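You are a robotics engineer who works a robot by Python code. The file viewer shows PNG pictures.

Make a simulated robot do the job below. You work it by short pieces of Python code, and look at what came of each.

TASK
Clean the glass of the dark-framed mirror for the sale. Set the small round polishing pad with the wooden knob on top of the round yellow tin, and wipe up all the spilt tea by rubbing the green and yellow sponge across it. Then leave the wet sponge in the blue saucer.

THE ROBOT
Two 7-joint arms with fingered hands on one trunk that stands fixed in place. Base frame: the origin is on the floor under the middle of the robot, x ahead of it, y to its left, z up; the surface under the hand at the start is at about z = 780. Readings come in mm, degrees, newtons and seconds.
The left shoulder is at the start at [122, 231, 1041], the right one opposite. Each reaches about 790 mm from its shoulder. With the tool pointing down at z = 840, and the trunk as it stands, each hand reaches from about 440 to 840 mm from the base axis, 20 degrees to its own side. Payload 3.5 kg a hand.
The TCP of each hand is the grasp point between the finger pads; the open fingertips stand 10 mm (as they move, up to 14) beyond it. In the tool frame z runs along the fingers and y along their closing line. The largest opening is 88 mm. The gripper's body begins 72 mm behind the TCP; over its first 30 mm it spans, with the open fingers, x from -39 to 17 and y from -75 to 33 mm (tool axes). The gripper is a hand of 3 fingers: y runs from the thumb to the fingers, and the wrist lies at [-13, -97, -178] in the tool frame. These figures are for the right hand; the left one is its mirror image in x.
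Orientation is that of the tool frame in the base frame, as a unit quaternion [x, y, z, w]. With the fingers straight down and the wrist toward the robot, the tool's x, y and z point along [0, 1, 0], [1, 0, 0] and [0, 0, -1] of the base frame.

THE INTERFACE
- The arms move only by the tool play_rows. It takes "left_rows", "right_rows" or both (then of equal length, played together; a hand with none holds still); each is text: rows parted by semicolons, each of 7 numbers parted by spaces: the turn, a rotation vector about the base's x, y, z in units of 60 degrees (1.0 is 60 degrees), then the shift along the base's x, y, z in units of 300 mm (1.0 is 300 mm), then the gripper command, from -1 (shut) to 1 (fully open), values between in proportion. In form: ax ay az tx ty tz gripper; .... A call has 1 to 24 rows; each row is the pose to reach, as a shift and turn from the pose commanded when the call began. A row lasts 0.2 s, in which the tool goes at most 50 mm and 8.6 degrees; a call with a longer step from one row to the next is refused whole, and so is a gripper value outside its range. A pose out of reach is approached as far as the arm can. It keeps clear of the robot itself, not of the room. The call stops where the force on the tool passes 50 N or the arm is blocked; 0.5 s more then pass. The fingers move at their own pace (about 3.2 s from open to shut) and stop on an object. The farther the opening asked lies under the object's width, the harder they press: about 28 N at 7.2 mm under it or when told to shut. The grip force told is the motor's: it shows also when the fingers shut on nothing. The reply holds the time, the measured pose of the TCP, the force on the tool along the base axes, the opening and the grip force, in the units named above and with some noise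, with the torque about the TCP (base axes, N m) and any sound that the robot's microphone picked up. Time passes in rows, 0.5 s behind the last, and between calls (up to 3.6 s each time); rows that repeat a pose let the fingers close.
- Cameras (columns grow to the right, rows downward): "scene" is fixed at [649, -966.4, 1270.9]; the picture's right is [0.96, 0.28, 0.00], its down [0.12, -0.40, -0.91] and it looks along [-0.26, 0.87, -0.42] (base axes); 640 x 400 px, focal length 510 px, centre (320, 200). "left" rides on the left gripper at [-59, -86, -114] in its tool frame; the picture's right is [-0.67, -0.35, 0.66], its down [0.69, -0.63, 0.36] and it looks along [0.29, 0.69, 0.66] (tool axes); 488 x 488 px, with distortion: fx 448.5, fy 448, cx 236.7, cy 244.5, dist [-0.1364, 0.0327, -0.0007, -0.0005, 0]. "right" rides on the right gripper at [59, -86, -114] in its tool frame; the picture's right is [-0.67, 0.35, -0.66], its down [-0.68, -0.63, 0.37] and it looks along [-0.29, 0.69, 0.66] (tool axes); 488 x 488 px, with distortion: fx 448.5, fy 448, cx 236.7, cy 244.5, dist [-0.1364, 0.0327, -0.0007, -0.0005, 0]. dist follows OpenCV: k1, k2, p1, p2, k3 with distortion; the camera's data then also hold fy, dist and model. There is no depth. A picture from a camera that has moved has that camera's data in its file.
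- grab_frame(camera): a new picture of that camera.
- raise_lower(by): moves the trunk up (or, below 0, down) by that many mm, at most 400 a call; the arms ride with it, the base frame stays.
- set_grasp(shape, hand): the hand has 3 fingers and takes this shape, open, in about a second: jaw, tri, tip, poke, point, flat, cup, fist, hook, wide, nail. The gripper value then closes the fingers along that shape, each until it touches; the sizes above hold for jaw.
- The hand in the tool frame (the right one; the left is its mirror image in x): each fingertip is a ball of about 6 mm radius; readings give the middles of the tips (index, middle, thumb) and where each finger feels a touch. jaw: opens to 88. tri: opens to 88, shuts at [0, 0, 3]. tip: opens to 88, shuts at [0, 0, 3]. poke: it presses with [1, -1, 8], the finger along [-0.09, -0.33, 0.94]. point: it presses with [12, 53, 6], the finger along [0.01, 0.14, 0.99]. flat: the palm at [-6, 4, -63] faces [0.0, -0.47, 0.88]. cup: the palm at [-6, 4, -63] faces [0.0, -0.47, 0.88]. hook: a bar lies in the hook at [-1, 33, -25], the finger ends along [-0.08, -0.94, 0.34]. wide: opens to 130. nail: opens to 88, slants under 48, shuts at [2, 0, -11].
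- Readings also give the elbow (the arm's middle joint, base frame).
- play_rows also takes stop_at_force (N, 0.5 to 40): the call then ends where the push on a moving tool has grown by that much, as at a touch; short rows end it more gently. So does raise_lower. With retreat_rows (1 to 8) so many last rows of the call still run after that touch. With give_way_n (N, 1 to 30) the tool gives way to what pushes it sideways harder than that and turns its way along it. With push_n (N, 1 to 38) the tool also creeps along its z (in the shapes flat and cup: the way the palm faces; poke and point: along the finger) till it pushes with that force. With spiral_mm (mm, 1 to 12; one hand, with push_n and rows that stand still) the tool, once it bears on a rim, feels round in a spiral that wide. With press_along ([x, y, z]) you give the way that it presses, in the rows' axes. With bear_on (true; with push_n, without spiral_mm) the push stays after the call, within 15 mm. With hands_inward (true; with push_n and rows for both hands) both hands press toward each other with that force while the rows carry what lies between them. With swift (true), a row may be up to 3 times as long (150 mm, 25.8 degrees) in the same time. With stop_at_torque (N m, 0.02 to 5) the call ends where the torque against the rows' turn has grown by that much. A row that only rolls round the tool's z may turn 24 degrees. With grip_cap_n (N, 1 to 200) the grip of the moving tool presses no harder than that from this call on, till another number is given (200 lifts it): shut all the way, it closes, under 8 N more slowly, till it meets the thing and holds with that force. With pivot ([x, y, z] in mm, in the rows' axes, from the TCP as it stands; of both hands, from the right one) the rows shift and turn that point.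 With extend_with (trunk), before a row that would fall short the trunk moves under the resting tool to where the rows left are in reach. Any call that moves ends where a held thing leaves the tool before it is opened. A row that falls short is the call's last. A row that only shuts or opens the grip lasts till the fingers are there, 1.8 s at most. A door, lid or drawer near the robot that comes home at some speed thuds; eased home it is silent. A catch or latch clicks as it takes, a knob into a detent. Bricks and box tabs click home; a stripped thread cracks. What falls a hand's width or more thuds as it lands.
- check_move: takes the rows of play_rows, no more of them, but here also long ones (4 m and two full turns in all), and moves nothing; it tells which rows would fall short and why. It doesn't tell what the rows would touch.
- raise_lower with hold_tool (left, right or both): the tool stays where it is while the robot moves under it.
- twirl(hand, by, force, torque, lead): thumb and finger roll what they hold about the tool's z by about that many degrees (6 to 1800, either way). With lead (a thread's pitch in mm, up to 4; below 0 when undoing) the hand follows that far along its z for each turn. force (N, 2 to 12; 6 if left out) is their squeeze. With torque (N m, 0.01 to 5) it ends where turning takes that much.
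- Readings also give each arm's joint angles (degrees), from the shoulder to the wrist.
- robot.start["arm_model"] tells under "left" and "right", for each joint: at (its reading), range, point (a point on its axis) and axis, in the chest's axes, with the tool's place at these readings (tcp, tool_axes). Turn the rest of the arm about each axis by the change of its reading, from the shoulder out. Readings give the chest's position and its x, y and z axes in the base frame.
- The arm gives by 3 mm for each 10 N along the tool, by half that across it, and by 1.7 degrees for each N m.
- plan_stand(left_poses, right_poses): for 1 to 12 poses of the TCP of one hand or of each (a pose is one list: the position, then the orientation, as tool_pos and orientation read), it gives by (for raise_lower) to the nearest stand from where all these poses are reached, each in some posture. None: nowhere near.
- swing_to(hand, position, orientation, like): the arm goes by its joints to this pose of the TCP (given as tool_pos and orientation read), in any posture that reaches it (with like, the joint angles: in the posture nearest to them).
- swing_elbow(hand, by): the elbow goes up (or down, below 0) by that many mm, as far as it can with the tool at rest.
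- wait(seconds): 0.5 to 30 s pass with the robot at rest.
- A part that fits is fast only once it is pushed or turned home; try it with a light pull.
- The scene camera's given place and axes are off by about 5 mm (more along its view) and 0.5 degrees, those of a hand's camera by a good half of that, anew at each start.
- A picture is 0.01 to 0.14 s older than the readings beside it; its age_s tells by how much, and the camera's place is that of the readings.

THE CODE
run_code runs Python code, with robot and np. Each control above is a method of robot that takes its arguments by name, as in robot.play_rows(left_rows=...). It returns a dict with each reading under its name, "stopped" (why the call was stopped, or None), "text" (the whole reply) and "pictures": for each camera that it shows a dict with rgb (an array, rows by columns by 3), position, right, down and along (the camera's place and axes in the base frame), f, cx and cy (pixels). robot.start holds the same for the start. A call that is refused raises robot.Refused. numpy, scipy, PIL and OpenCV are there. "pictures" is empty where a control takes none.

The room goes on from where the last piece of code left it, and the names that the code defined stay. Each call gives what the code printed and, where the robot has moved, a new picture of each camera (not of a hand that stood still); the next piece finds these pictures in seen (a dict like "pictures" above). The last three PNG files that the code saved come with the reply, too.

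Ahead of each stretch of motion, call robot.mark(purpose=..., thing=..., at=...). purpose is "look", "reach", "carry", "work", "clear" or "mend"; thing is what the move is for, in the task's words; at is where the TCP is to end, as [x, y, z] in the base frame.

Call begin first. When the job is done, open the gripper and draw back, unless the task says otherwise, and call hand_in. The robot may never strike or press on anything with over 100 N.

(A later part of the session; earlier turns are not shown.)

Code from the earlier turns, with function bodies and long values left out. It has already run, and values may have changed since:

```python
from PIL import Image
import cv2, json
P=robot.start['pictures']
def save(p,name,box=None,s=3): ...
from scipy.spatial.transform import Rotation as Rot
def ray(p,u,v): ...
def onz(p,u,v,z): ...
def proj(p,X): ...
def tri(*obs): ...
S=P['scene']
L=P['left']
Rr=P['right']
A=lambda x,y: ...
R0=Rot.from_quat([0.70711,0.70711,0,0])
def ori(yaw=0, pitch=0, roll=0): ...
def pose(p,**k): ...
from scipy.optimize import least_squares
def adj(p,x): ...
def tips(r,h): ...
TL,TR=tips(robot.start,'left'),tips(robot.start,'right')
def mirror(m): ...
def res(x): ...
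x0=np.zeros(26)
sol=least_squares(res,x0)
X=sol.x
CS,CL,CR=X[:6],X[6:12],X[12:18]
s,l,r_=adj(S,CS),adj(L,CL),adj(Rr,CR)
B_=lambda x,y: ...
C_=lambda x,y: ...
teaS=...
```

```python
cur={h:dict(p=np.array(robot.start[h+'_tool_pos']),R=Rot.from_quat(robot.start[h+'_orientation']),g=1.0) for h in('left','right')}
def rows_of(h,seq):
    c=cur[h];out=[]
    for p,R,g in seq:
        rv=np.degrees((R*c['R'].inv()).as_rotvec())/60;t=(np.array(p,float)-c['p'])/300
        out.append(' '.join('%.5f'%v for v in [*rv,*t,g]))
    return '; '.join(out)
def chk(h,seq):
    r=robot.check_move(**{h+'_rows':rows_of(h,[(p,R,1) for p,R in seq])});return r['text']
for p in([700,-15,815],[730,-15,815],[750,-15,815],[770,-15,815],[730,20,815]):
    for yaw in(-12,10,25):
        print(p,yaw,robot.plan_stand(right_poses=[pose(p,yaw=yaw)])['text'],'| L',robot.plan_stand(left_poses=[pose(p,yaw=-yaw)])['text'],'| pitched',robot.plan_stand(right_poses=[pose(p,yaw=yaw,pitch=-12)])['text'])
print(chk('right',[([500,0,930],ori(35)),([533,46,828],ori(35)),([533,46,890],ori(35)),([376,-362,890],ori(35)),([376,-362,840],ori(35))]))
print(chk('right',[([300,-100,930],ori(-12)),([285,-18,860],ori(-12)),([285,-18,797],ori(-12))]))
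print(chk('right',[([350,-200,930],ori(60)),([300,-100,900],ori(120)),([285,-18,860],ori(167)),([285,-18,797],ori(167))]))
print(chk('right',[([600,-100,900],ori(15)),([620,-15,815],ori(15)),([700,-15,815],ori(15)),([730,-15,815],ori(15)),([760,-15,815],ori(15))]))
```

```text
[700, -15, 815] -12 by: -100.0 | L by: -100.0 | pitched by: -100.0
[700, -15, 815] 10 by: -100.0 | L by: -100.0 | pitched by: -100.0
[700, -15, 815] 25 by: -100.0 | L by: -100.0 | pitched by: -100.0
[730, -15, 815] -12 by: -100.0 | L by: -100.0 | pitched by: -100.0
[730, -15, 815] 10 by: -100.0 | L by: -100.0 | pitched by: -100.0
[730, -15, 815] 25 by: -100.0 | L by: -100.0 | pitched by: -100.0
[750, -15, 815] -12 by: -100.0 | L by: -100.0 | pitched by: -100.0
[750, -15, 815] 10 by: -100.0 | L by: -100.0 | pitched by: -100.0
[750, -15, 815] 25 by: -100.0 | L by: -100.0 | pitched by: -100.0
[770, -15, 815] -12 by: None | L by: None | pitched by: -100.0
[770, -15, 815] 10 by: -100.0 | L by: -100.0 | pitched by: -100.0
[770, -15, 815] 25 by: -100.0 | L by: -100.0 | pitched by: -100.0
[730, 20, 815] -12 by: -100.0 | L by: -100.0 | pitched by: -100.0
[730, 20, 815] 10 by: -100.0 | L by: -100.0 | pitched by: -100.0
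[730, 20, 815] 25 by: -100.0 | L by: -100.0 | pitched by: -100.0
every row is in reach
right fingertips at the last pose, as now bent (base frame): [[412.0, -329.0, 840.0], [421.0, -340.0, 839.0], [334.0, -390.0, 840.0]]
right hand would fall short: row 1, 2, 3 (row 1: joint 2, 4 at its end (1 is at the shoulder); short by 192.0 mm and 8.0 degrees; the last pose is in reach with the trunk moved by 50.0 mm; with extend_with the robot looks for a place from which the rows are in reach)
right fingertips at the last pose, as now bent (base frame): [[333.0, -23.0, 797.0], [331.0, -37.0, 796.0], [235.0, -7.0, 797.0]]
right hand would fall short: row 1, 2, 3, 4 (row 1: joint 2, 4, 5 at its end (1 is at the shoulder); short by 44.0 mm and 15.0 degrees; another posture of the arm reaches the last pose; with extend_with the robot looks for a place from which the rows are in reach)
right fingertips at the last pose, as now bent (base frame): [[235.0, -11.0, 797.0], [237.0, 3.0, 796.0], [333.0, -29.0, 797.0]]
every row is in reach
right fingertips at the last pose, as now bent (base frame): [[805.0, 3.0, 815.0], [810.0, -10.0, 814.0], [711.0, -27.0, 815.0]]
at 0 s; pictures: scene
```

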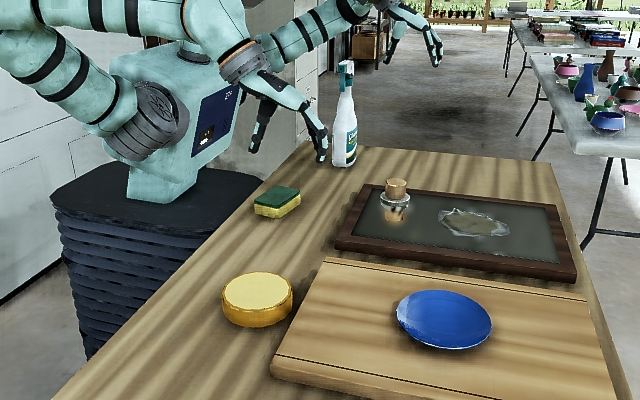

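```python
from scipy.spatial.transform import Slerp
from scipy.interpolate import PchipInterpolator
G=lambda mm:float(np.clip(mm/44-1,-1,1))
def path(h,wps,R1=None,g1=None,step=42,ang=7.5,nmin=2,ease=True):
    c=cur[h];pts=np.array([c['p']]+[np.array(w,float) for w in wps])
    R1=c['R'] if R1 is None else R1;g1=c['g'] if g1 is None else g1
    d=np.r_[0,np.cumsum(np.linalg.norm(np.diff(pts,axis=0),axis=1)+1e-6)]
    f=PchipInterpolator(d/d[-1],pts);u=np.linspace(0,1,400);Q=f(u)
    a=np.r_[0,np.cumsum(np.linalg.norm(np.diff(Q,axis=0),axis=1)+1e-9)]
    sl=Slerp([0,1],Rot.concatenate([c['R'],R1]));tot=np.degrees((R1*c['R'].inv()).magnitude())
    for n in range(nmin,25):
        w=np.ones(n)
        if ease:
            i=np.arange(n);w=np.minimum(1,np.minimum(i+1,n-i)/2.6)
        t=np.cumsum(w)/w.sum();m=(w/w.sum()).max()
        if m*a[-1]<=step and m*tot<=ang:break
    return [(f(np.interp(k*a[-1],a,u)),sl(min(k,1)),c['g']+(g1-c['g'])*min(k,1)) for k in t]
log=[]
def play(h,seq,show=True,**kw):
    r=robot.play_rows(**{h+'_rows':rows_of(h,seq)},**kw);log.append(r)
    p,R,g=seq[-1];cur[h]=dict(p=np.array(p,float),R=R,g=g)
    if r['stopped'] or 'push_n' in kw or np.linalg.norm(np.array(r[h+'_tool_pos'])-p)>6:
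        cur[h]['p']=np.array(r[h+'_tool_pos'],float);print('** base pose reset to measured')
    if show: print('\n'.join(x for x in r['text'].split('\n') if not x.startswith('left' if h=='right' else 'right')))
    return r
robot.mark(purpose='reach',thing='polishing pad with the wooden knob',at=[533,46,829])
seq=path('right',[[505,-50,945],[533,46,885]],ori(35),G(74))
print(len(seq));r=play('right',seq)
```

```text
12
** base pose reset to measured
clock: 3.0
right_tool_pos: [491.4, -90.3, 963.3]
right_orientation: [0.562, 0.827, 0.002, 0.0]
right_contact_force: [0.5, 0.0, -0.5]
right_torque: [0.01, 0.01, 0.0]
right_finger_gap: 77.3
right_gripper_force: 0.0
right_shape: jaw
right_fingertips: [[5.0, 46.6, 3.0], [-9.5, 44.9, 2.3], [0.4, -45.3, 2.5]]
right_joint angles: [-46.5, 146.4, 86.1, 118.2, 104.4, -70.9, 82.6]
right_elbow: [291.6, -403.5, 1175.0]
right hand out of reach, approached as far as the arm can: row 8 (row 8: joint 2 at its end (1 is at the shoulder); short by 35.0 mm and 3.0 degrees)
right joints allow a turn about the tool's z of: [0.0, -60.0]
trunk travel left (down, up): [-116.0, 338.0]
chest position: [64.2, 0.5, 1029.0]
chest axes: [[0.954, 0.0, -0.2998], [0.0, 1.0, 0.0001], [0.2998, -0.0001, 0.954]]
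at 3 s; pictures: scene, right
```

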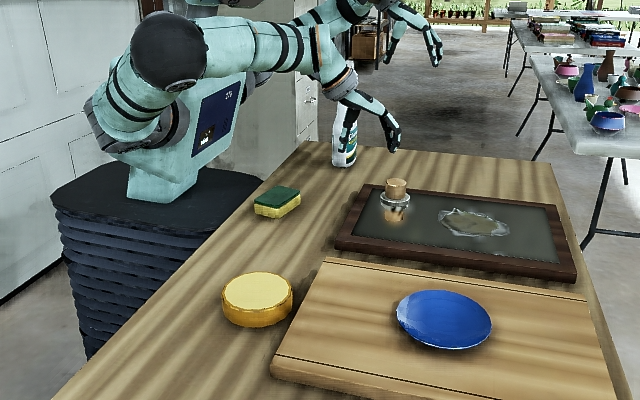

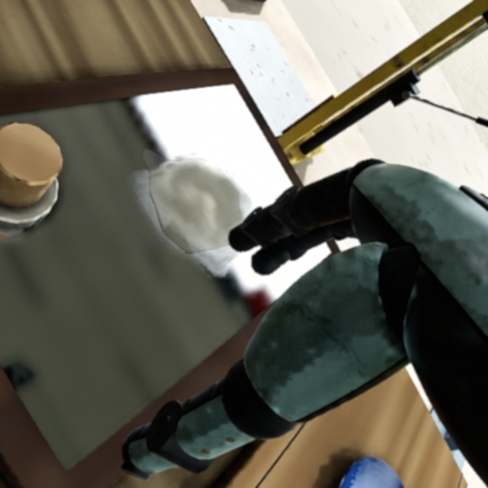

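```python
cur['right']['R']=Rot.from_quat(r['right_orientation']);cur['right']['g']=seq[7][2]
print(robot.check_move(right_rows='0 0 0 0 0 0 0.75')['text'],tips(r,'right'))
AM=robot.start['arm_model']
def fk(h,q,chest):
    m=AM[h];R=np.eye(3);t=np.zeros(3);pts=[]
    for i in range(7):
        a=np.array(m['axis'][i]);p=np.array(m['point'][i]);pts.append(R@p+t)
        Ri=Rot.from_rotvec(a/np.linalg.norm(a)*np.radians(q[i]-m['at'][i])).as_matrix()
        t=R@(p-Ri@p)+t;R=R@Ri
    cp,CA=chest
    return cp+CA@(R@m['tcp']+t),CA@R@np.array(m['tool_axes']).T,cp+np.array(pts)@CA.T
def chest_of(r):return np.array(r['chest position']),np.array(r['chest axes']).T
print(fk('right',r['right_joint angles'],chest_of(r)))
R1=seen['right'];r1=adj(R1,CR)
print(tri((r1,29,152.5),(s,*B_(530,176))))
O,I=mirror(X[18:25]);print(proj(r1,I),proj(r1,O))
def chkseq(h,seq):return robot.check_move(**{h+'_rows':rows_of(h,seq)})['text']
for yaw in(21.6,35,10):
    print(yaw,chkseq('right',path('right',[[528,20,900],[533,46,870],[533,46,829]],ori(yaw))))
save(R1,'a.png',None,3)
```

```text
every row is in reach
right fingertips at the last pose, as now bent (base frame): [[533.0, -71.0, 961.0], [537.0, -84.0, 961.0], [449.0, -109.0, 962.0]] [[ 532.9  -68.5  960.5]
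 [ 536.6  -82.6  961.1]
 [ 449.1 -106.6  960.7]]
(array([488.2, -87. , 967.3]), array([[-0.4,  0.9,  0. ],
       [ 0.9,  0.4,  0. ],
       [ 0. ,  0. , -1. ]]), array([[  98.8, -171.9, 1018.6],
       [  86.7, -237.4, 1028.7],
       [ 143.6, -292.6, 1072. ],
       [ 295.3, -399.9, 1175.6],
       [ 346.6, -318.8, 1174.8],
       [ 402.1, -134.9, 1144.6],
       [ 433.1, -122.6, 1100.9]]))
(array([534.1,  39.7, 848.5]), [0.6, 0.6])
[[  60.9  474. ]
 [-123.   135. ]
 [ 232.5   85.9]
 [ 329.4  254.6]] [[  48.7  537.1]
 [-184.6  107.3]
 [ 234.1   68.5]
 [ 347.   264.7]]
21.6 right hand would fall short: row 1, 2, 3, 4, 5, 6, 7 (row 1: joint 2 at its end (1 is at the shoulder); short by 14.0 mm and 0.0 degrees; another posture of the arm reaches the last pose; with extend_with the robot looks for a place from which the rows are in reach)
right fingertips at the last pose, as now bent (base frame): [[574.0, 66.0, 827.0], [578.0, 52.0, 827.0], [491.0, 27.0, 828.0]]
35 right hand would fall short: row 1, 2, 3, 4, 5, 6, 7 (row 1: joint 2 at its end (1 is at the shoulder); short by 14.0 mm and 1.0 degrees; another posture of the arm reaches the last pose; with extend_with the robot looks for a place from which the rows are in reach)
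right fingertips at the last pose, as now bent (base frame): [[568.0, 75.0, 827.0], [575.0, 63.0, 827.0], [496.0, 18.0, 828.0]]
10 right hand would fall short: row 1, 2, 3, 4, 5, 6, 7 (row 1: joint 2 at its end (1 is at the shoulder); short by 14.0 mm and 1.0 degrees; another posture of the arm reaches the last pose; with extend_with the robot looks for a place from which the rows are in reach)
right fingertips at the last pose, as now bent (base frame): [[578.0, 57.0, 827.0], [579.0, 43.0, 827.0], [488.0, 36.0, 828.0]]
at 3 s; pictures: scene, a.png
```

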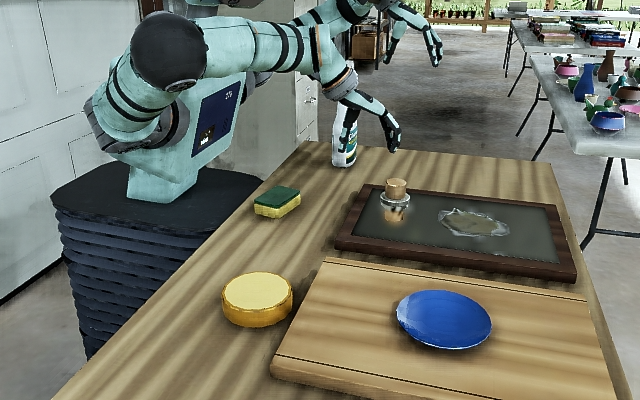

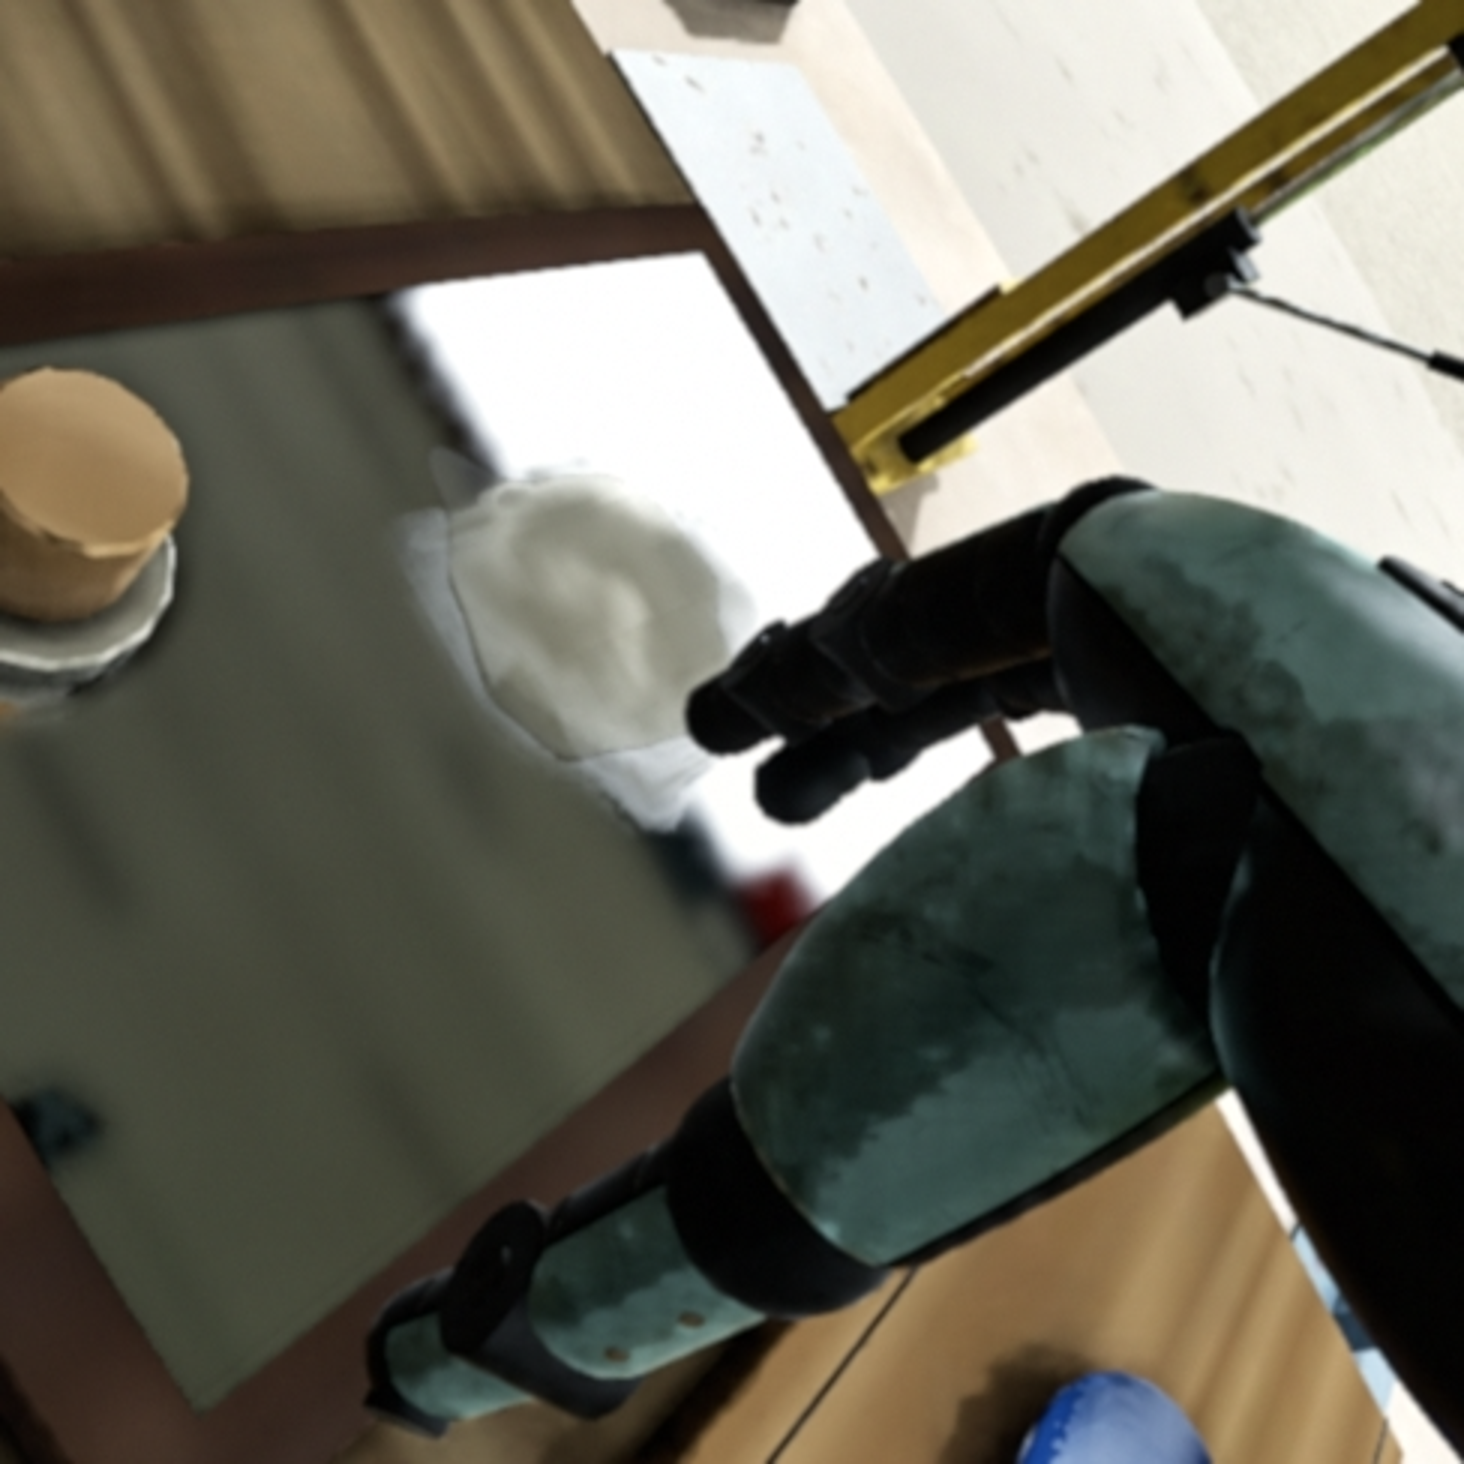

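```python
RG=np.array(AM['right']['range'])
def ik(p,R,chest,q0,h='right',w=0.0,qref=None):
    Rm=R.as_matrix();qref=q0 if qref is None else qref
    def f(q):
        a,b,_=fk(h,q,chest)
        return np.r_[a-p,Rot.from_matrix(b@Rm.T).as_rotvec()*300,w*(q-qref)]
    so=least_squares(f,np.clip(q0,RG[:,0]+1.1,RG[:,1]-1.1),bounds=(RG[:,0]+1,RG[:,1]-1),max_nfev=60)
    return so.x,np.linalg.norm(so.fun[:6])
rng=np.random.default_rng(0)
def allik(p,R,chest,n=40):
    out=[]
    for i in range(n):
        q0=rng.uniform(RG[:,0],RG[:,1]);q0[4:]=[120,-70,70]+rng.normal(0,25,3)
        q,e=ik(np.array(p,float),R,chest,q0)
        if e<1: out.append(np.r_[q,fk('right',q,chest)[2][3]])
    out=np.array(out)
    return out[np.argsort(out[:,0])] if len(out) else out
np.set_printoptions(precision=0,linewidth=160)
ch=chest_of(r)
for n,p,y in[('pad',[534,41,880],25),('tin',[376,-362,840],25),('sponge',[285,-18,797],-12),('sponge167',[285,-18,797],167),('tea',[700,-15,815],10)]:
    print(n);print(allik(p,ori(y),ch,24))
np.set_printoptions(precision=1)
```

```text
pad
[[  65.   -9.  -13.  105.   61. -148.   71.  325. -130.  829.]
 [  66.   -6.  -15.  105.   65. -148.   75.  333. -143.  831.]
 [  69.    4.  -23.  106.   73. -143.   83.  360. -185.  848.]
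 [  69.    5.  -24.  106.   74. -143.   84.  362. -188.  849.]
 [  69.    5.  -24.  106.  142.  142.  152.  362. -188.  849.]
 [  75.   15.  -33.  106.   79. -133.   89.  386. -228.  880.]
 [  77.   19.  -36.  106.   80. -129.   90.  393. -240.  894.]
 [  78.   20.  -38.  106.   81. -127.   90.  396. -246.  901.]
 [  88.   31.  -51.  107.   84. -112.   93.  414. -280.  962.]
 [  90.   33.  -55.  107.   84. -108.   93.  417. -285.  978.]
 [  94.   35.  -59.  107.   85. -103.   94.  419. -290.  997.]
 [  99.   38.  -65.  107.   85.  -96.   95.  420. -295. 1025.]
 [ 102.   39.  -69.  107.   86.  -93.   95.  420. -296. 1041.]
 [ 102.   40.  -69.  107.   86.  -92.   95.  420. -297. 1042.]
 [ 106.   41.  -73.  107.   86.  -88.   95.  419. -297. 1060.]
 [ 111.   42.  -80.  107.   86.  -82.   96.  416. -295. 1086.]
 [ 115.   42.  -85.  107.   86.  -77.   96.  413. -292. 1105.]
 [ 122.   43.  -93.  107.   87.  -69.   96.  406. -284. 1136.]
 [ 128.   42. -101.  107.   87.  -62.   97.  398. -274. 1162.]
 [ 152.   30. -130.  107.   87.  -31.   99.  345. -199. 1248.]]
tin
[[ -64.   88.   67.  136.   98.  -43.   20.   42. -529. 1098.]
 [ -56.   87.   61.  136.   99.  -47.   21.   38. -532. 1079.]
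 [ -38.   81.   50.  137.  100.  -59.   23.   33. -535. 1030.]
 [ -23.   74.   43.  137.  103.  -73.   26.   35. -532.  975.]
 [ -23.   74.   43.  137.  103.  -73.   26.   35. -532.  975.]
 [ -22.   73.   43.  137.  103.  -75.   27.   36. -531.  969.]
 [ -22.   72.   42.  137.  103.  -75.   27.   36. -531.  967.]
 [ -22.   72.   42.  137.  103.  -75.   27.   36. -531.  967.]
 [ -20.   71.   42.  138.  103.  -78.   27.   37. -529.  958.]
 [ -16.   68.   41.  138.  104.  -82.   28.   40. -526.  940.]
 [  -8.   61.   39.  138.  107.  -95.   32.   52. -511.  895.]
 [  -7.   60.   39.  138.  107.  -97.   32.   54. -509.  890.]
 [   4.   49.   39.  139.  113. -116.   38.   82. -478.  834.]
 [   7.   45.   40.  139.  116. -125.   41.   96. -463.  815.]
 [   9.   43.   40.  139.  117. -128.   43.  101. -457.  809.]
 [  16.   36.   42.  139.  127. -147.   52.  131. -425.  781.]
 [  26.  144.  -47.  140.   50.    7.   55.  123. -435. 1248.]
 [  51.  136.  -63.  141.  112.  -13.   -2.   83. -476. 1203.]
 [  55.  135.  -66.  141.  109.  -15.    1.   78. -481. 1196.]
 [ 108.  134. -109.  141.   99.  -40.   14.   39. -513. 1107.]
 [ 120.    7.  118.  141.   59.  139.  -19.  416. -162. 1080.]
 [ 138.   20.  130.  140.   73.  104.   -6.  388. -202. 1186.]
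 [ 148.   30.  135.  140.   78.   85.   -1.  355. -240. 1238.]]
sponge
[[  -3.  -22.  -65.  141.  -15. -140.   75.   19. -102.  761.]
 [  -3.  -22.  -65.  141.   57.  140.  147.   19. -102.  761.]
 [  -3.  -22.  -65.  141.   57.  140.  147.   20. -103.  761.]
 [  -1.  -21.  -65.  141.  -12. -143.   78.   24. -105.  758.]
 [  -1.  -21.  -65.  141.  -12. -143.   78.   25. -105.  758.]
 [   4.  -19.  -64.  141.   -1. -154.   89.   46. -115.  748.]
 [   5.  -19.  -64.  141.    1. -156.   92.   49. -117.  746.]
 [   5.  -19.  -64.  141.    3. -158.   94.   52. -118.  745.]
 [   7.  -18.  -64.  141.    6. -161.   97.   56. -120.  744.]]
sponge167
[[  70.   28.  -52.  121.  145. -123.  -20.  374. -295.  871.]
 [  72.   30.  -55.  121.  143. -119.  -23.  380. -300.  883.]
 [  74.   31.  -57.  121.  142. -115.  -25.  384. -303.  893.]
 [  76.   33.  -59.  122.  142. -112.  -28.  389. -306.  904.]
 [  78.   34.  -60.  122.  141. -109.  -30.  392. -308.  913.]
 [  81.   36.  -64.  122.  140. -103.  -34.  399. -311.  933.]]
tea
[[  76.    7.  -15.   67.   42. -101.   54.  384. -190.  884.]
 [  77.    9.  -18.   67.   45. -100.   56.  387. -197.  887.]
 [  77.    9.  -18.   67.   45. -100.   56.  388. -198.  888.]
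 [  77.   10.  -19.   67.   46. -100.   57.  389. -200.  889.]
 [  78.  -16.   24.   67.    6.  -97.   28.  346.  -93.  882.]
 [  85.   23.  -44.   67.   63.  -90.   68.  411. -247.  937.]
 [  85.   24.  -45.   67.   64.  -90.   68.  411. -248.  939.]
 [  86.   24.  -46.   67.   64.  -90.   68.  412. -249.  941.]
 [  86.   24.  -46.   67.   64.  -89.   68.  412. -249.  941.]
 [  87.   25.  -49.   67.   66.  -88.   69.  414. -252.  948.]
 [  89.   27.  -54.   67.   69.  -85.   71.  417. -258.  962.]
 [  94.   30.  -63.   68.   73.  -80.   73.  421. -263.  985.]
 [  95.   31.  -67.   68.   75.  -78.   74.  422. -264.  994.]
 [ 101.   33.  -78.   68.   80.  -71.   75.  425. -265. 1022.]
 [ 108.   33.  -91.   68.   86.  -62.   77.  425. -258. 1054.]
 [ 110.   33.  -94.   68.   87.  -60.   77.  425. -256. 1061.]
 [ 111.   33.  -96.   68.   88.  -59.   77.  424. -253. 1067.]
 [ 112.   33.  -97.   68.   88.  -58.   77.  424. -253. 1069.]
 [ 114.   33. -102.   68.   91.  -55.   77.  423. -248. 1080.]
 [ 124.   29. -122.   67.  102.  -41.   75.  416. -217. 1119.]
 [ 134.  -22.  144.   67.   81.   44.  134.  334.  -16. 1078.]]
at 3 s; pictures: none, as the robot has not moved
```

```python
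q0=np.array(r['right_joint angles'])
print('bottle',onz(s,344,164,780))
for like in([108,41,-76,107,86,-85,95],[120,43,-90,107,86,-70,95]):
    q1,e=ik(np.array([532,35,920.]),ori(25),ch,np.array(like,float),w=0.05);print(q1,e)
    for t in np.linspace(0,1,11):
        p,Rm,pts=fk('right',q0+(q1-q0)*t,ch);print(p,Rm[:,2],'elb',pts[3],'wr',pts[5])
print(fk('left',r['left_joint angles'],ch))
```

```text
bottle [361.6 286.9 780. ]
[112.1  43.7 -74.3 107.5  92.7 -87.6  94.1] 0.007076988309662319
[488.2 -87.  967.3] [ 0.  0. -1.] elb [ 295.3 -399.9 1175.6] wr [ 402.1 -134.9 1144.6]
[ 526.8 -186.7 1012.2] [ 0.1 -0.1 -1. ] elb [ 242.3 -435.8 1195.4] wr [ 409.3 -202.7 1176.7]
[ 538.7 -281.  1045.7] [ 0.2 -0.  -1. ] elb [ 194.3 -471.7 1186.2] wr [ 405.1 -276.8 1198.4]
[ 537.6 -353.5 1050.8] [ 0.3  0.  -1. ] elb [ 163.2 -502.9 1152.3] wr [ 398.4 -344.3 1198.1]
[ 540.6 -388.7 1027.5] [ 0.3  0.2 -1. ] elb [ 157.7 -524.2 1103.5] wr [ 401.6 -390.4 1175.2]
[ 556.1 -376.9  990.2] [ 0.2  0.3 -0.9] elb [ 180.2 -530.5 1052.9] wr [ 422.  -402.3 1140.3]
[ 578.4 -318.8  956.9] [ 0.2  0.4 -0.9] elb [ 226.5 -518.4 1014. ] wr [ 455.6 -373.2 1108.9]
[ 592.9 -226.9  937.9] [ 0.   0.5 -0.9] elb [ 286.3 -486.6  997.2] wr [ 487.8 -305.4 1092.7]
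[ 587.5 -122.4  931.3] [-0.1  0.4 -0.9] elb [ 345.9 -436.9 1007.3] wr [ 501.7 -211.  1092.4]
[562.3 -29.1 927.5] [-0.1  0.2 -1. ] elb [ 391.5 -373.5 1042.7] wr [ 487.5 -108.5 1098.5]
[532.  35. 920.] [ 0.  0. -1.] elb [ 412.4 -302.3 1096.1] wr [ 449.6  -17.4 1097.8]
[124.2  45.4 -89.2 107.6  93.4 -73.3  93.4] 0.008594339223575529
[488.2 -87.  967.3] [ 0.  0. -1.] elb [ 295.3 -399.9 1175.6] wr [ 402.1 -134.9 1144.6]
[ 527.  -184.9 1012. ] [ 0.1 -0.  -1. ] elb [ 241.1 -434.9 1197.5] wr [ 409.5 -203.1 1176.4]
[ 539.8 -276.9 1045.6] [ 0.2 -0.  -1. ] elb [ 192.4 -470.6 1188.8] wr [ 405.6 -278.3 1197.8]
[ 541.1 -344.9 1050.5] [ 0.3  0.1 -1. ] elb [ 162.4 -502.  1154.7] wr [ 399.9 -345.6 1196.2]
[ 547.7 -372.5 1028. ] [ 0.3  0.2 -0.9] elb [ 160.  -523.  1106.4] wr [ 405.5 -388.8 1171.8]
[ 565.8 -350.7  993.8] [ 0.2  0.4 -0.9] elb [ 187.  -528.2 1058.8] wr [ 429.  -394.5 1137.1]
[ 586.6 -282.6  965.5] [ 0.2  0.5 -0.8] elb [ 237.3 -514.2 1026.5] wr [ 463.5 -357.1 1108.5]
[ 594.3 -185.1  950.3] [ 0.   0.5 -0.8] elb [ 298.2 -480.1 1019.6] wr [ 492.5 -282.7 1096.1]
[580.3 -84.  942.3] [-0.1  0.5 -0.9] elb [ 354.3 -428.6 1041.5] wr [ 500.1 -187.4 1097.3]
[552.4  -5.1 932. ] [-0.1  0.3 -1. ] elb [ 390.9 -364.7 1088.4] wr [ 482.1  -92.6 1101.1]
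[532.  35. 920.] [ 0.  0. -1.] elb [ 398.2 -295.2 1150.3] wr [ 449.6  -17.4 1097.8]
(array([ 536.1,  111.1, 1091.3]), array([[-0.,  1.,  0.],
       [ 1.,  0., -0.],
       [-0.,  0., -1.]]), array([[  98.7,  174.2, 1018.5],
       [ 123.2,  232.3, 1042.3],
       [ 188. ,  283.8, 1078.4],
       [ 351.4,  380.7, 1174.2],
       [ 395.1,  305.1, 1214.1],
       [ 438.8,  123.8, 1268.7],
       [ 472. ,  123.8, 1224.9]]))
at 3 s; pictures: none, as the robot has not moved
```

```python
def show(r,h='right'): print('\n'.join(x for x in r['text'].split('\n') if not x.startswith('left' if h=='right' else 'right')))
robot.mark(purpose='reach',thing='polishing pad with the wooden knob',at=[534,40,830])
try:
    r=robot.swing_to(hand='right',position=[533,38,915],orientation=list(ori(25).as_quat()),like=[115,44,-78,107,93,-84,94]);log.append(r)
    cur['right'].update(p=np.array([533,38,915.]),R=ori(25));show(r)
except robot.Refused as e: print(e)
```

```text
clock: 7.5
right_tool_pos: [532.6, 38.7, 914.4]
right_orientation: [0.538, 0.843, 0.0, -0.001]
right_contact_force: [-1.1, -0.3, 0.3]
right_torque: [0.02, 0.03, 0.01]
right_finger_gap: 77.3
right_gripper_force: 0.0
right_shape: jaw
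right_fingertips: [[5.0, 46.6, 3.0], [-9.5, 44.9, 2.3], [0.4, -45.3, 2.5]]
right_joint angles: [115.1, 43.7, -77.8, 107.7, 92.7, -84.6, 95.1]
right_elbow: [410.0, -299.4, 1109.6]
trunk travel left (down, up): [-116.0, 338.0]
chest position: [64.3, 1.2, 1027.5]
chest axes: [[0.9538, -0.0001, -0.3005], [0.0, 1.0, -0.0005], [0.3005, 0.0005, 0.9538]]
at 8 s; pictures: scene, right
```

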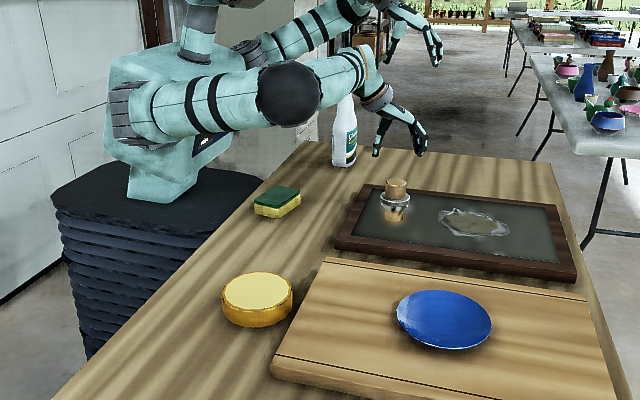

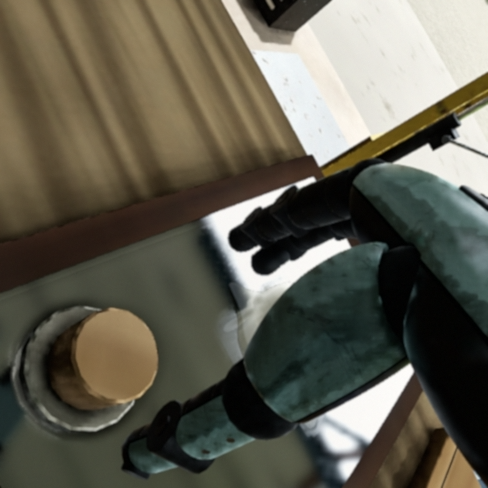

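```python
R2=seen['right'];r2=adj(R2,CR)
print(tri((r1,29,152.5),(s,*B_(530,176)),(r2,117,355)),tri((r1,29,152.5),(r2,117,355)))
def circ(c,rad,n=40):
    t=np.linspace(0,2*np.pi,n);return np.array(c)+rad*np.stack([np.cos(t),np.sin(t),0*t],1)
def overlay(cam,curves,name,box=None,sc=3):
    im=cam['rgb'];box=box or (0,0,im.shape[1],im.shape[0])
    im=cv2.resize(im[box[1]:box[3],box[0]:box[2]],None,fx=sc,fy=sc,interpolation=cv2.INTER_CUBIC).copy()
    for c in curves:
        uv=(proj(cam,c)-box[:2])*sc
        cv2.polylines(im,[uv.round().astype(np.int32)],True,(255,0,0),1)
    Image.fromarray(im).save(name)
cs=[circ([534,40,848],22.5),circ([534,40,810],32),circ([534,40,801],32),O,I]
overlay(r2,cs,'a.png');overlay(r1,cs,'b.png')
print(chkseq('right',path('right',[[534,40,830]])))
```

```text
(array([534. ,  40.8, 847.7]), [1.2, 0.5, 0.9]) (array([535.2,  41.1, 846.1]), [0.9, 0.9])
every row is in reach
right fingertips at the last pose, as now bent (base frame): [[574.0, 64.0, 827.0], [579.0, 51.0, 827.0], [492.0, 21.0, 828.0]]
at 8 s; pictures: scene, a.png, b.png
```

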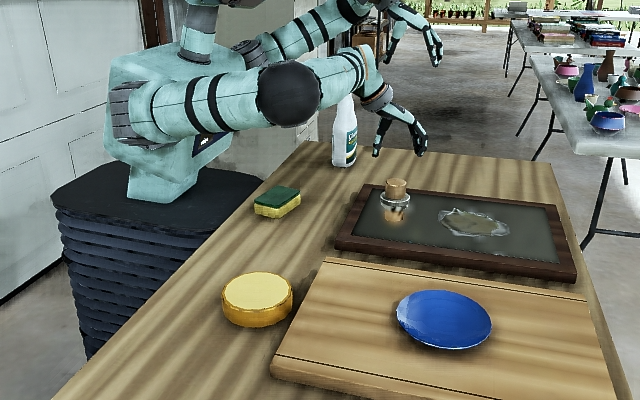

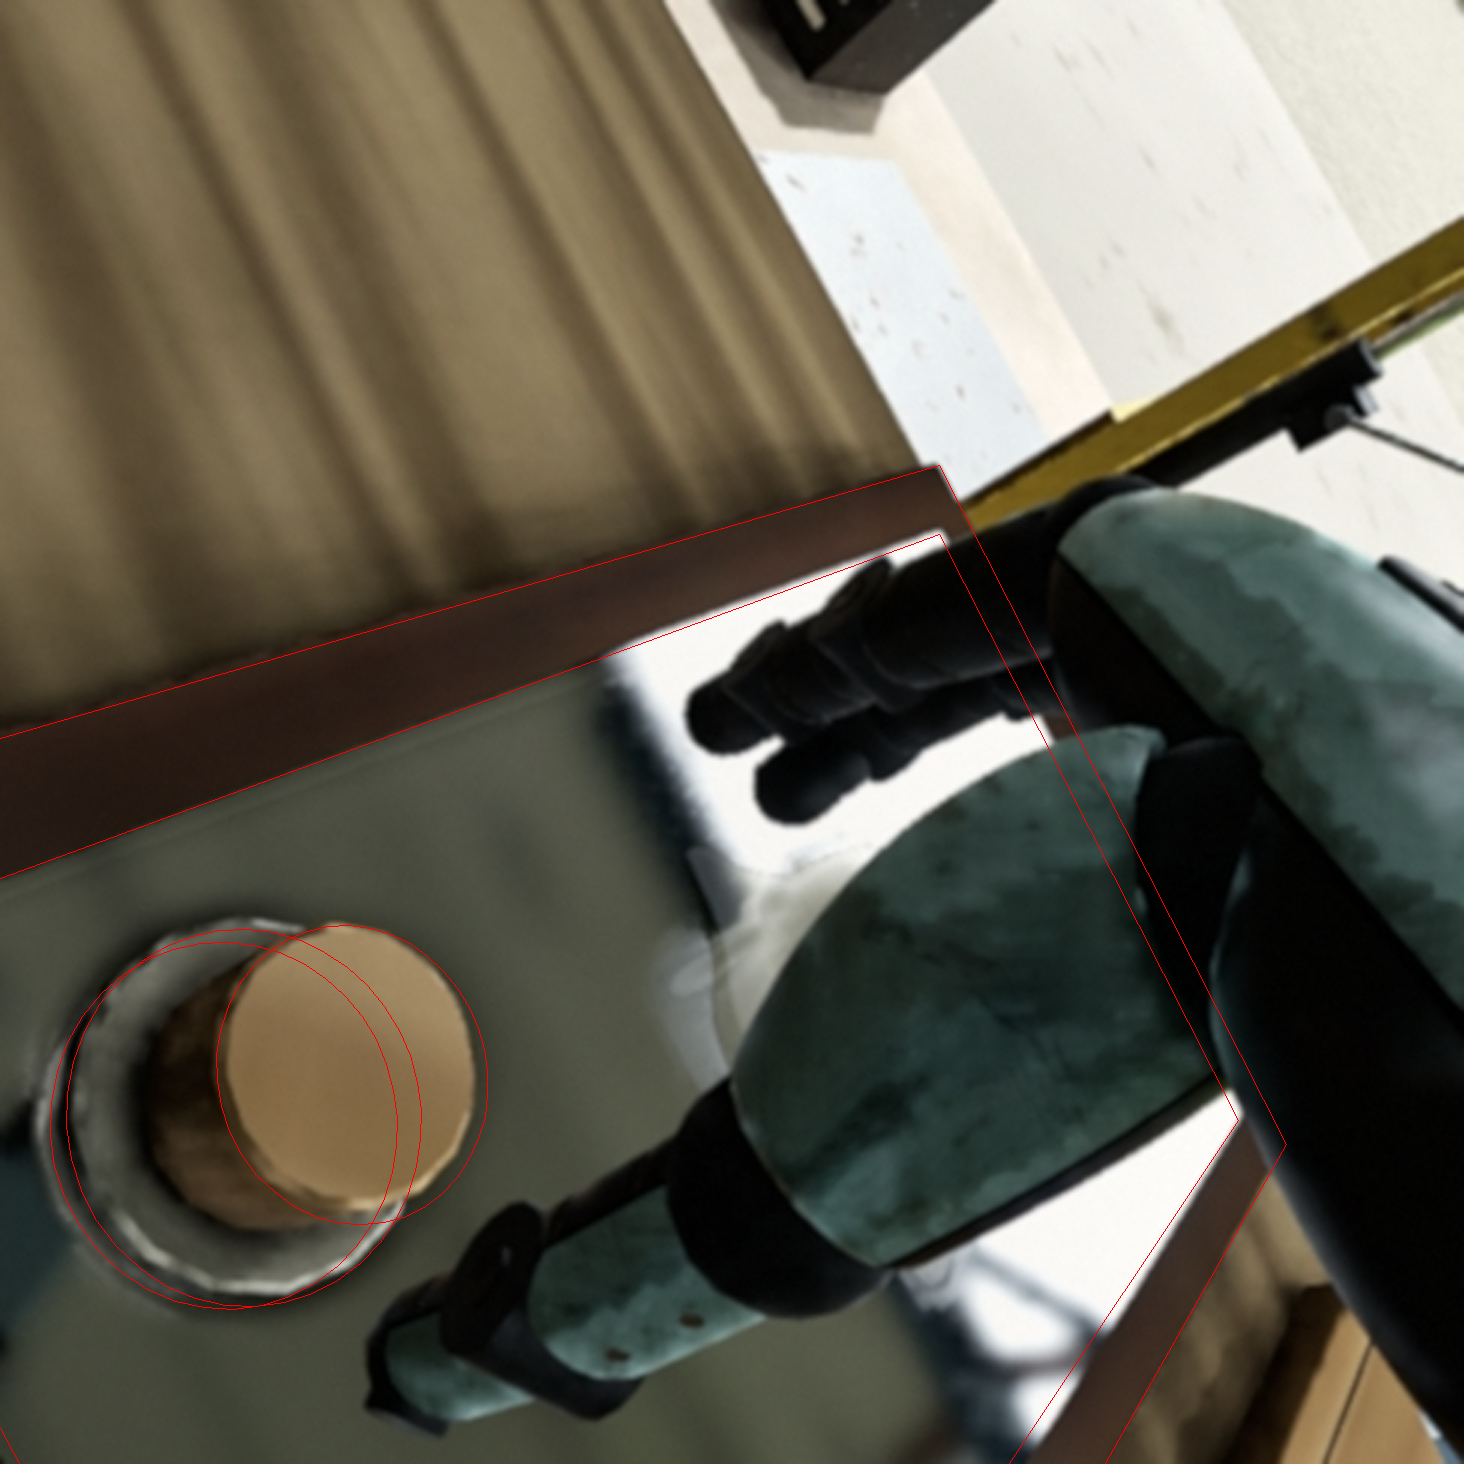

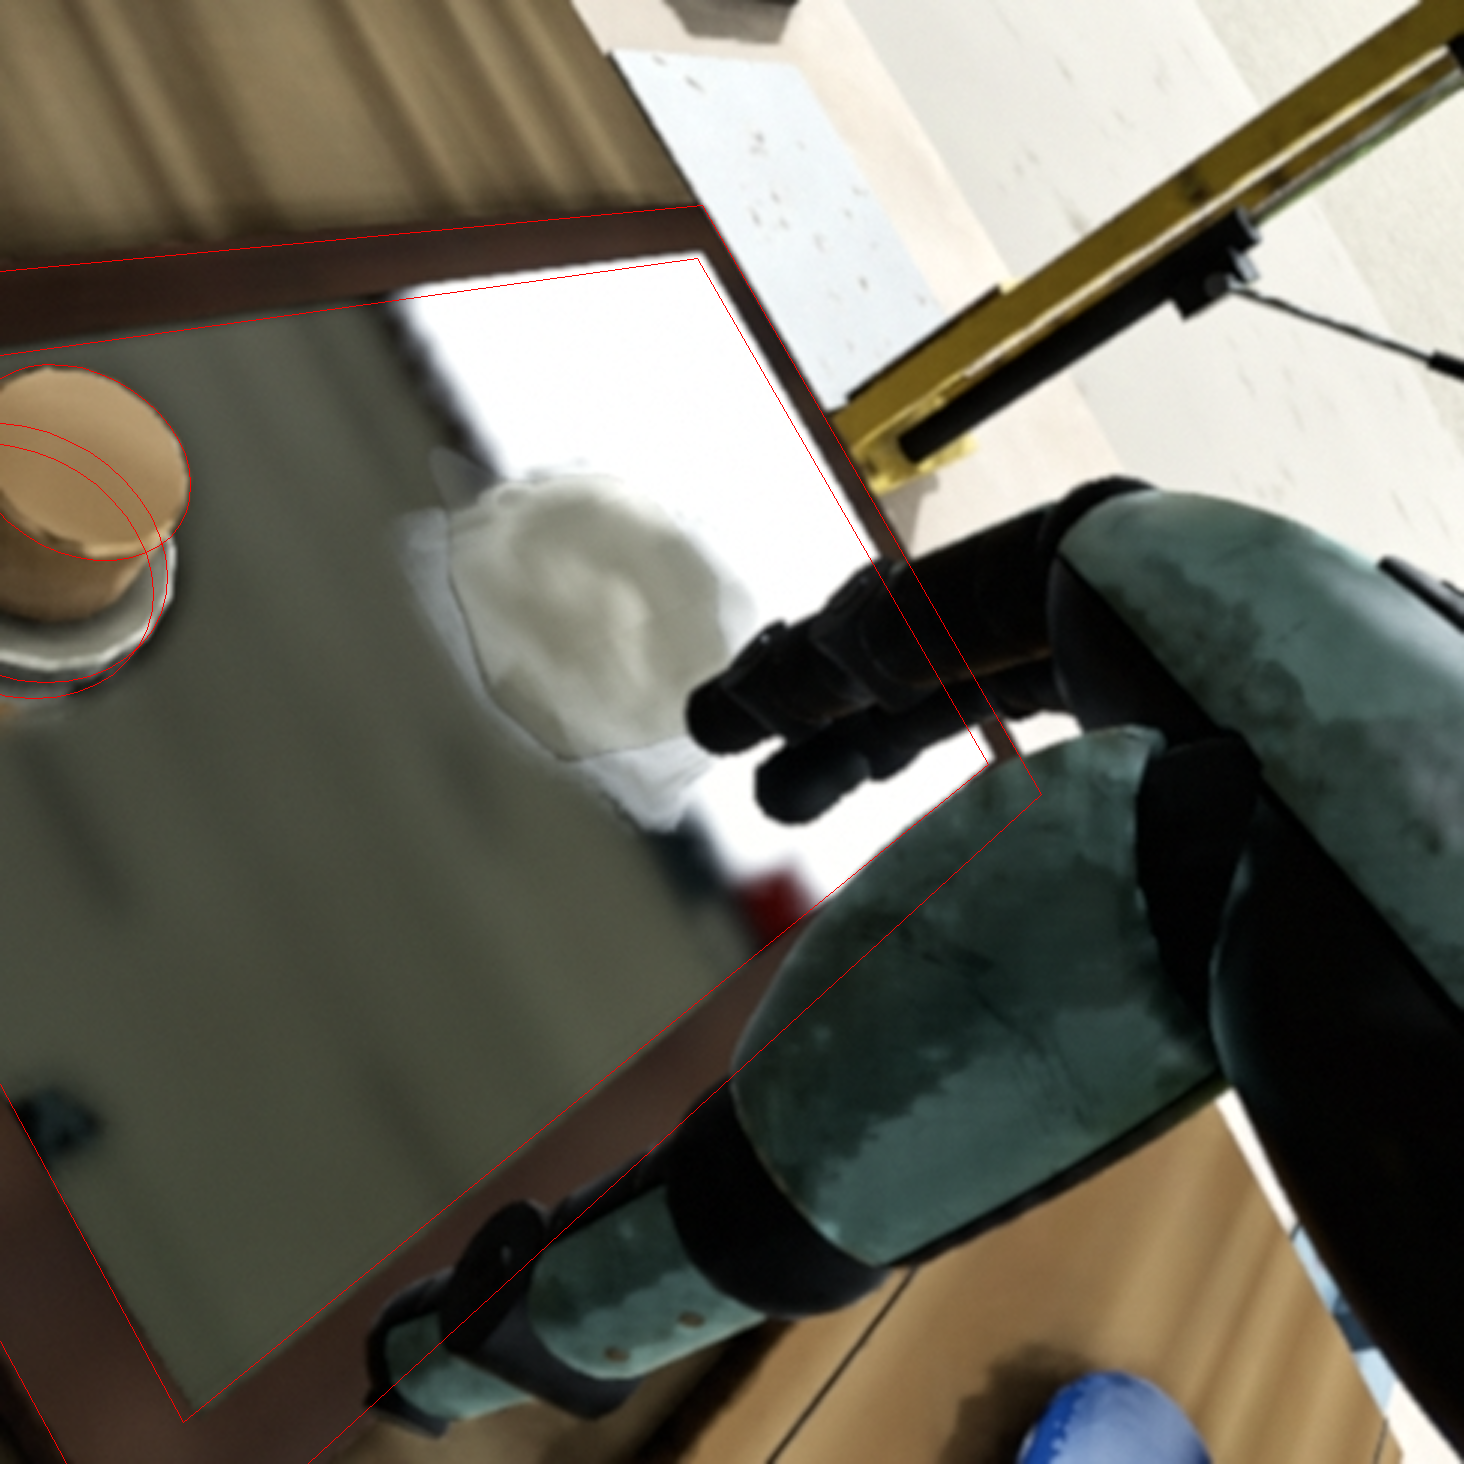

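```python
seq=path('right',[[534,42,832]],g1=G(66))
pg=seq[-1][0]
seq+=[(pg,ori(25),G(30))]*2
print(chkseq('right',seq))
r=play('right',seq,grip_cap_n=16)
```

```text
every row is in reach
right fingertips at the last pose, as now bent (base frame): [[574.0, 66.0, 829.0], [579.0, 53.0, 829.0], [492.0, 23.0, 830.0]]
clock: 9.8
right_tool_pos: [531.2, 44.1, 835.1]
right_orientation: [0.538, 0.843, 0.0, -0.001]
right_contact_force: [0.2, -0.4, -0.3]
right_mean force: [0.08, 0.48, -0.33]
right_torque: [-0.02, 0.0, 0.02]
right_finger_gap: 33.4
right_gripper_force: 16.0
right_shape: jaw
right_fingertips: [[5.3, 23.0, 2.8], [-9.0, 23.2, 3.2], [-0.8, -22.0, 1.6]]
right_touch: [[3.8, 18.6, 3.6], [-9.2, 19.6, 3.1], [0.4, -17.9, 1.1]]
right_joint angles: [106.6, 39.8, -81.8, 107.8, 79.5, -81.0, 98.5]
right_elbow: [419.9, -289.6, 1058.4]
right joints allow a turn about the tool's z of: [80.0, -140.0]
trunk travel left (down, up): [-116.0, 338.0]
chest position: [64.4, 1.2, 1027.5]
chest axes: [[0.9537, -0.0001, -0.3006], [0.0, 1.0, -0.0005], [0.3006, 0.0004, 0.9537]]
at 10 s; pictures: scene, right
```

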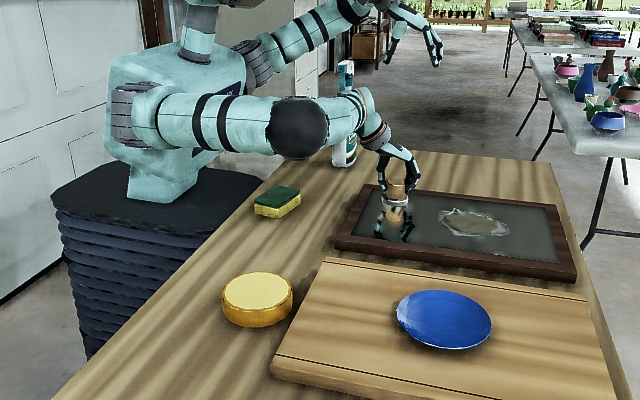

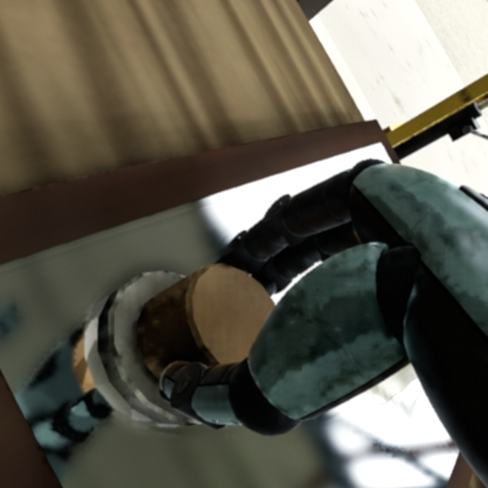

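```python
R3=seen['right'];r3=adj(R3,CR)
cs=[circ([534.5,41.5,847],21),circ([534.5,41.5,813],32)]
overlay(r3,cs,'a.png',(40,200,340,488),4)
save(seen['scene'],'b.png',(360,140,440,250),10)
print(robot.check_move(right_rows='0 0 0 0 0 0 -0.3')['text'],tips(r,'right'))
cur['right']['g']=G(30)
for yaw in(25,45,65,85):
    sq=path('right',[[530,35,865],[500,-80,890],[400,-330,885],[376,-362,852]],ori(yaw))
    print(yaw,len(sq),chkseq('right',sq).split('\n')[0])
for yaw in (45,65,85):
  print(yaw,chk('right',[([530,35,865],ori(25)),([500,-80,890],ori(35)),([450,-200,890],ori((yaw+25)/2)),([376,-362,880],ori(yaw)),([376,-362,842],ori(yaw)),([376,-362,890],ori(yaw)),([360,-270,890],ori(100)),([340,-180,880],ori(125)),([310,-90,870],ori(150)),([285,-18,850],ori(167)),([285,-18,797],ori(167)),([285,-18,850],ori(167)),([380,-18,850],ori(130)),([470,-18,850],ori(90)),([550,-18,850],ori(50)),([600,-18,830],ori(10))]).split('\n')[0])
```

```text
every row is in reach
right fingertips at the last pose, as now bent (base frame): [[552.0, 56.0, 829.0], [559.0, 44.0, 829.0], [514.0, 33.0, 830.0]] [[549.8  58.6 832.3]
 [556.   45.7 831.9]
 [511.6  34.1 833.5]]
25 14 every row is in reach
45 14 every row is in reach
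65 14 every row is in reach
85 14 every row is in reach
45 every row is in reach
65 every row is in reach
85 every row is in reach
at 10 s; pictures: scene, a.png, b.png
```

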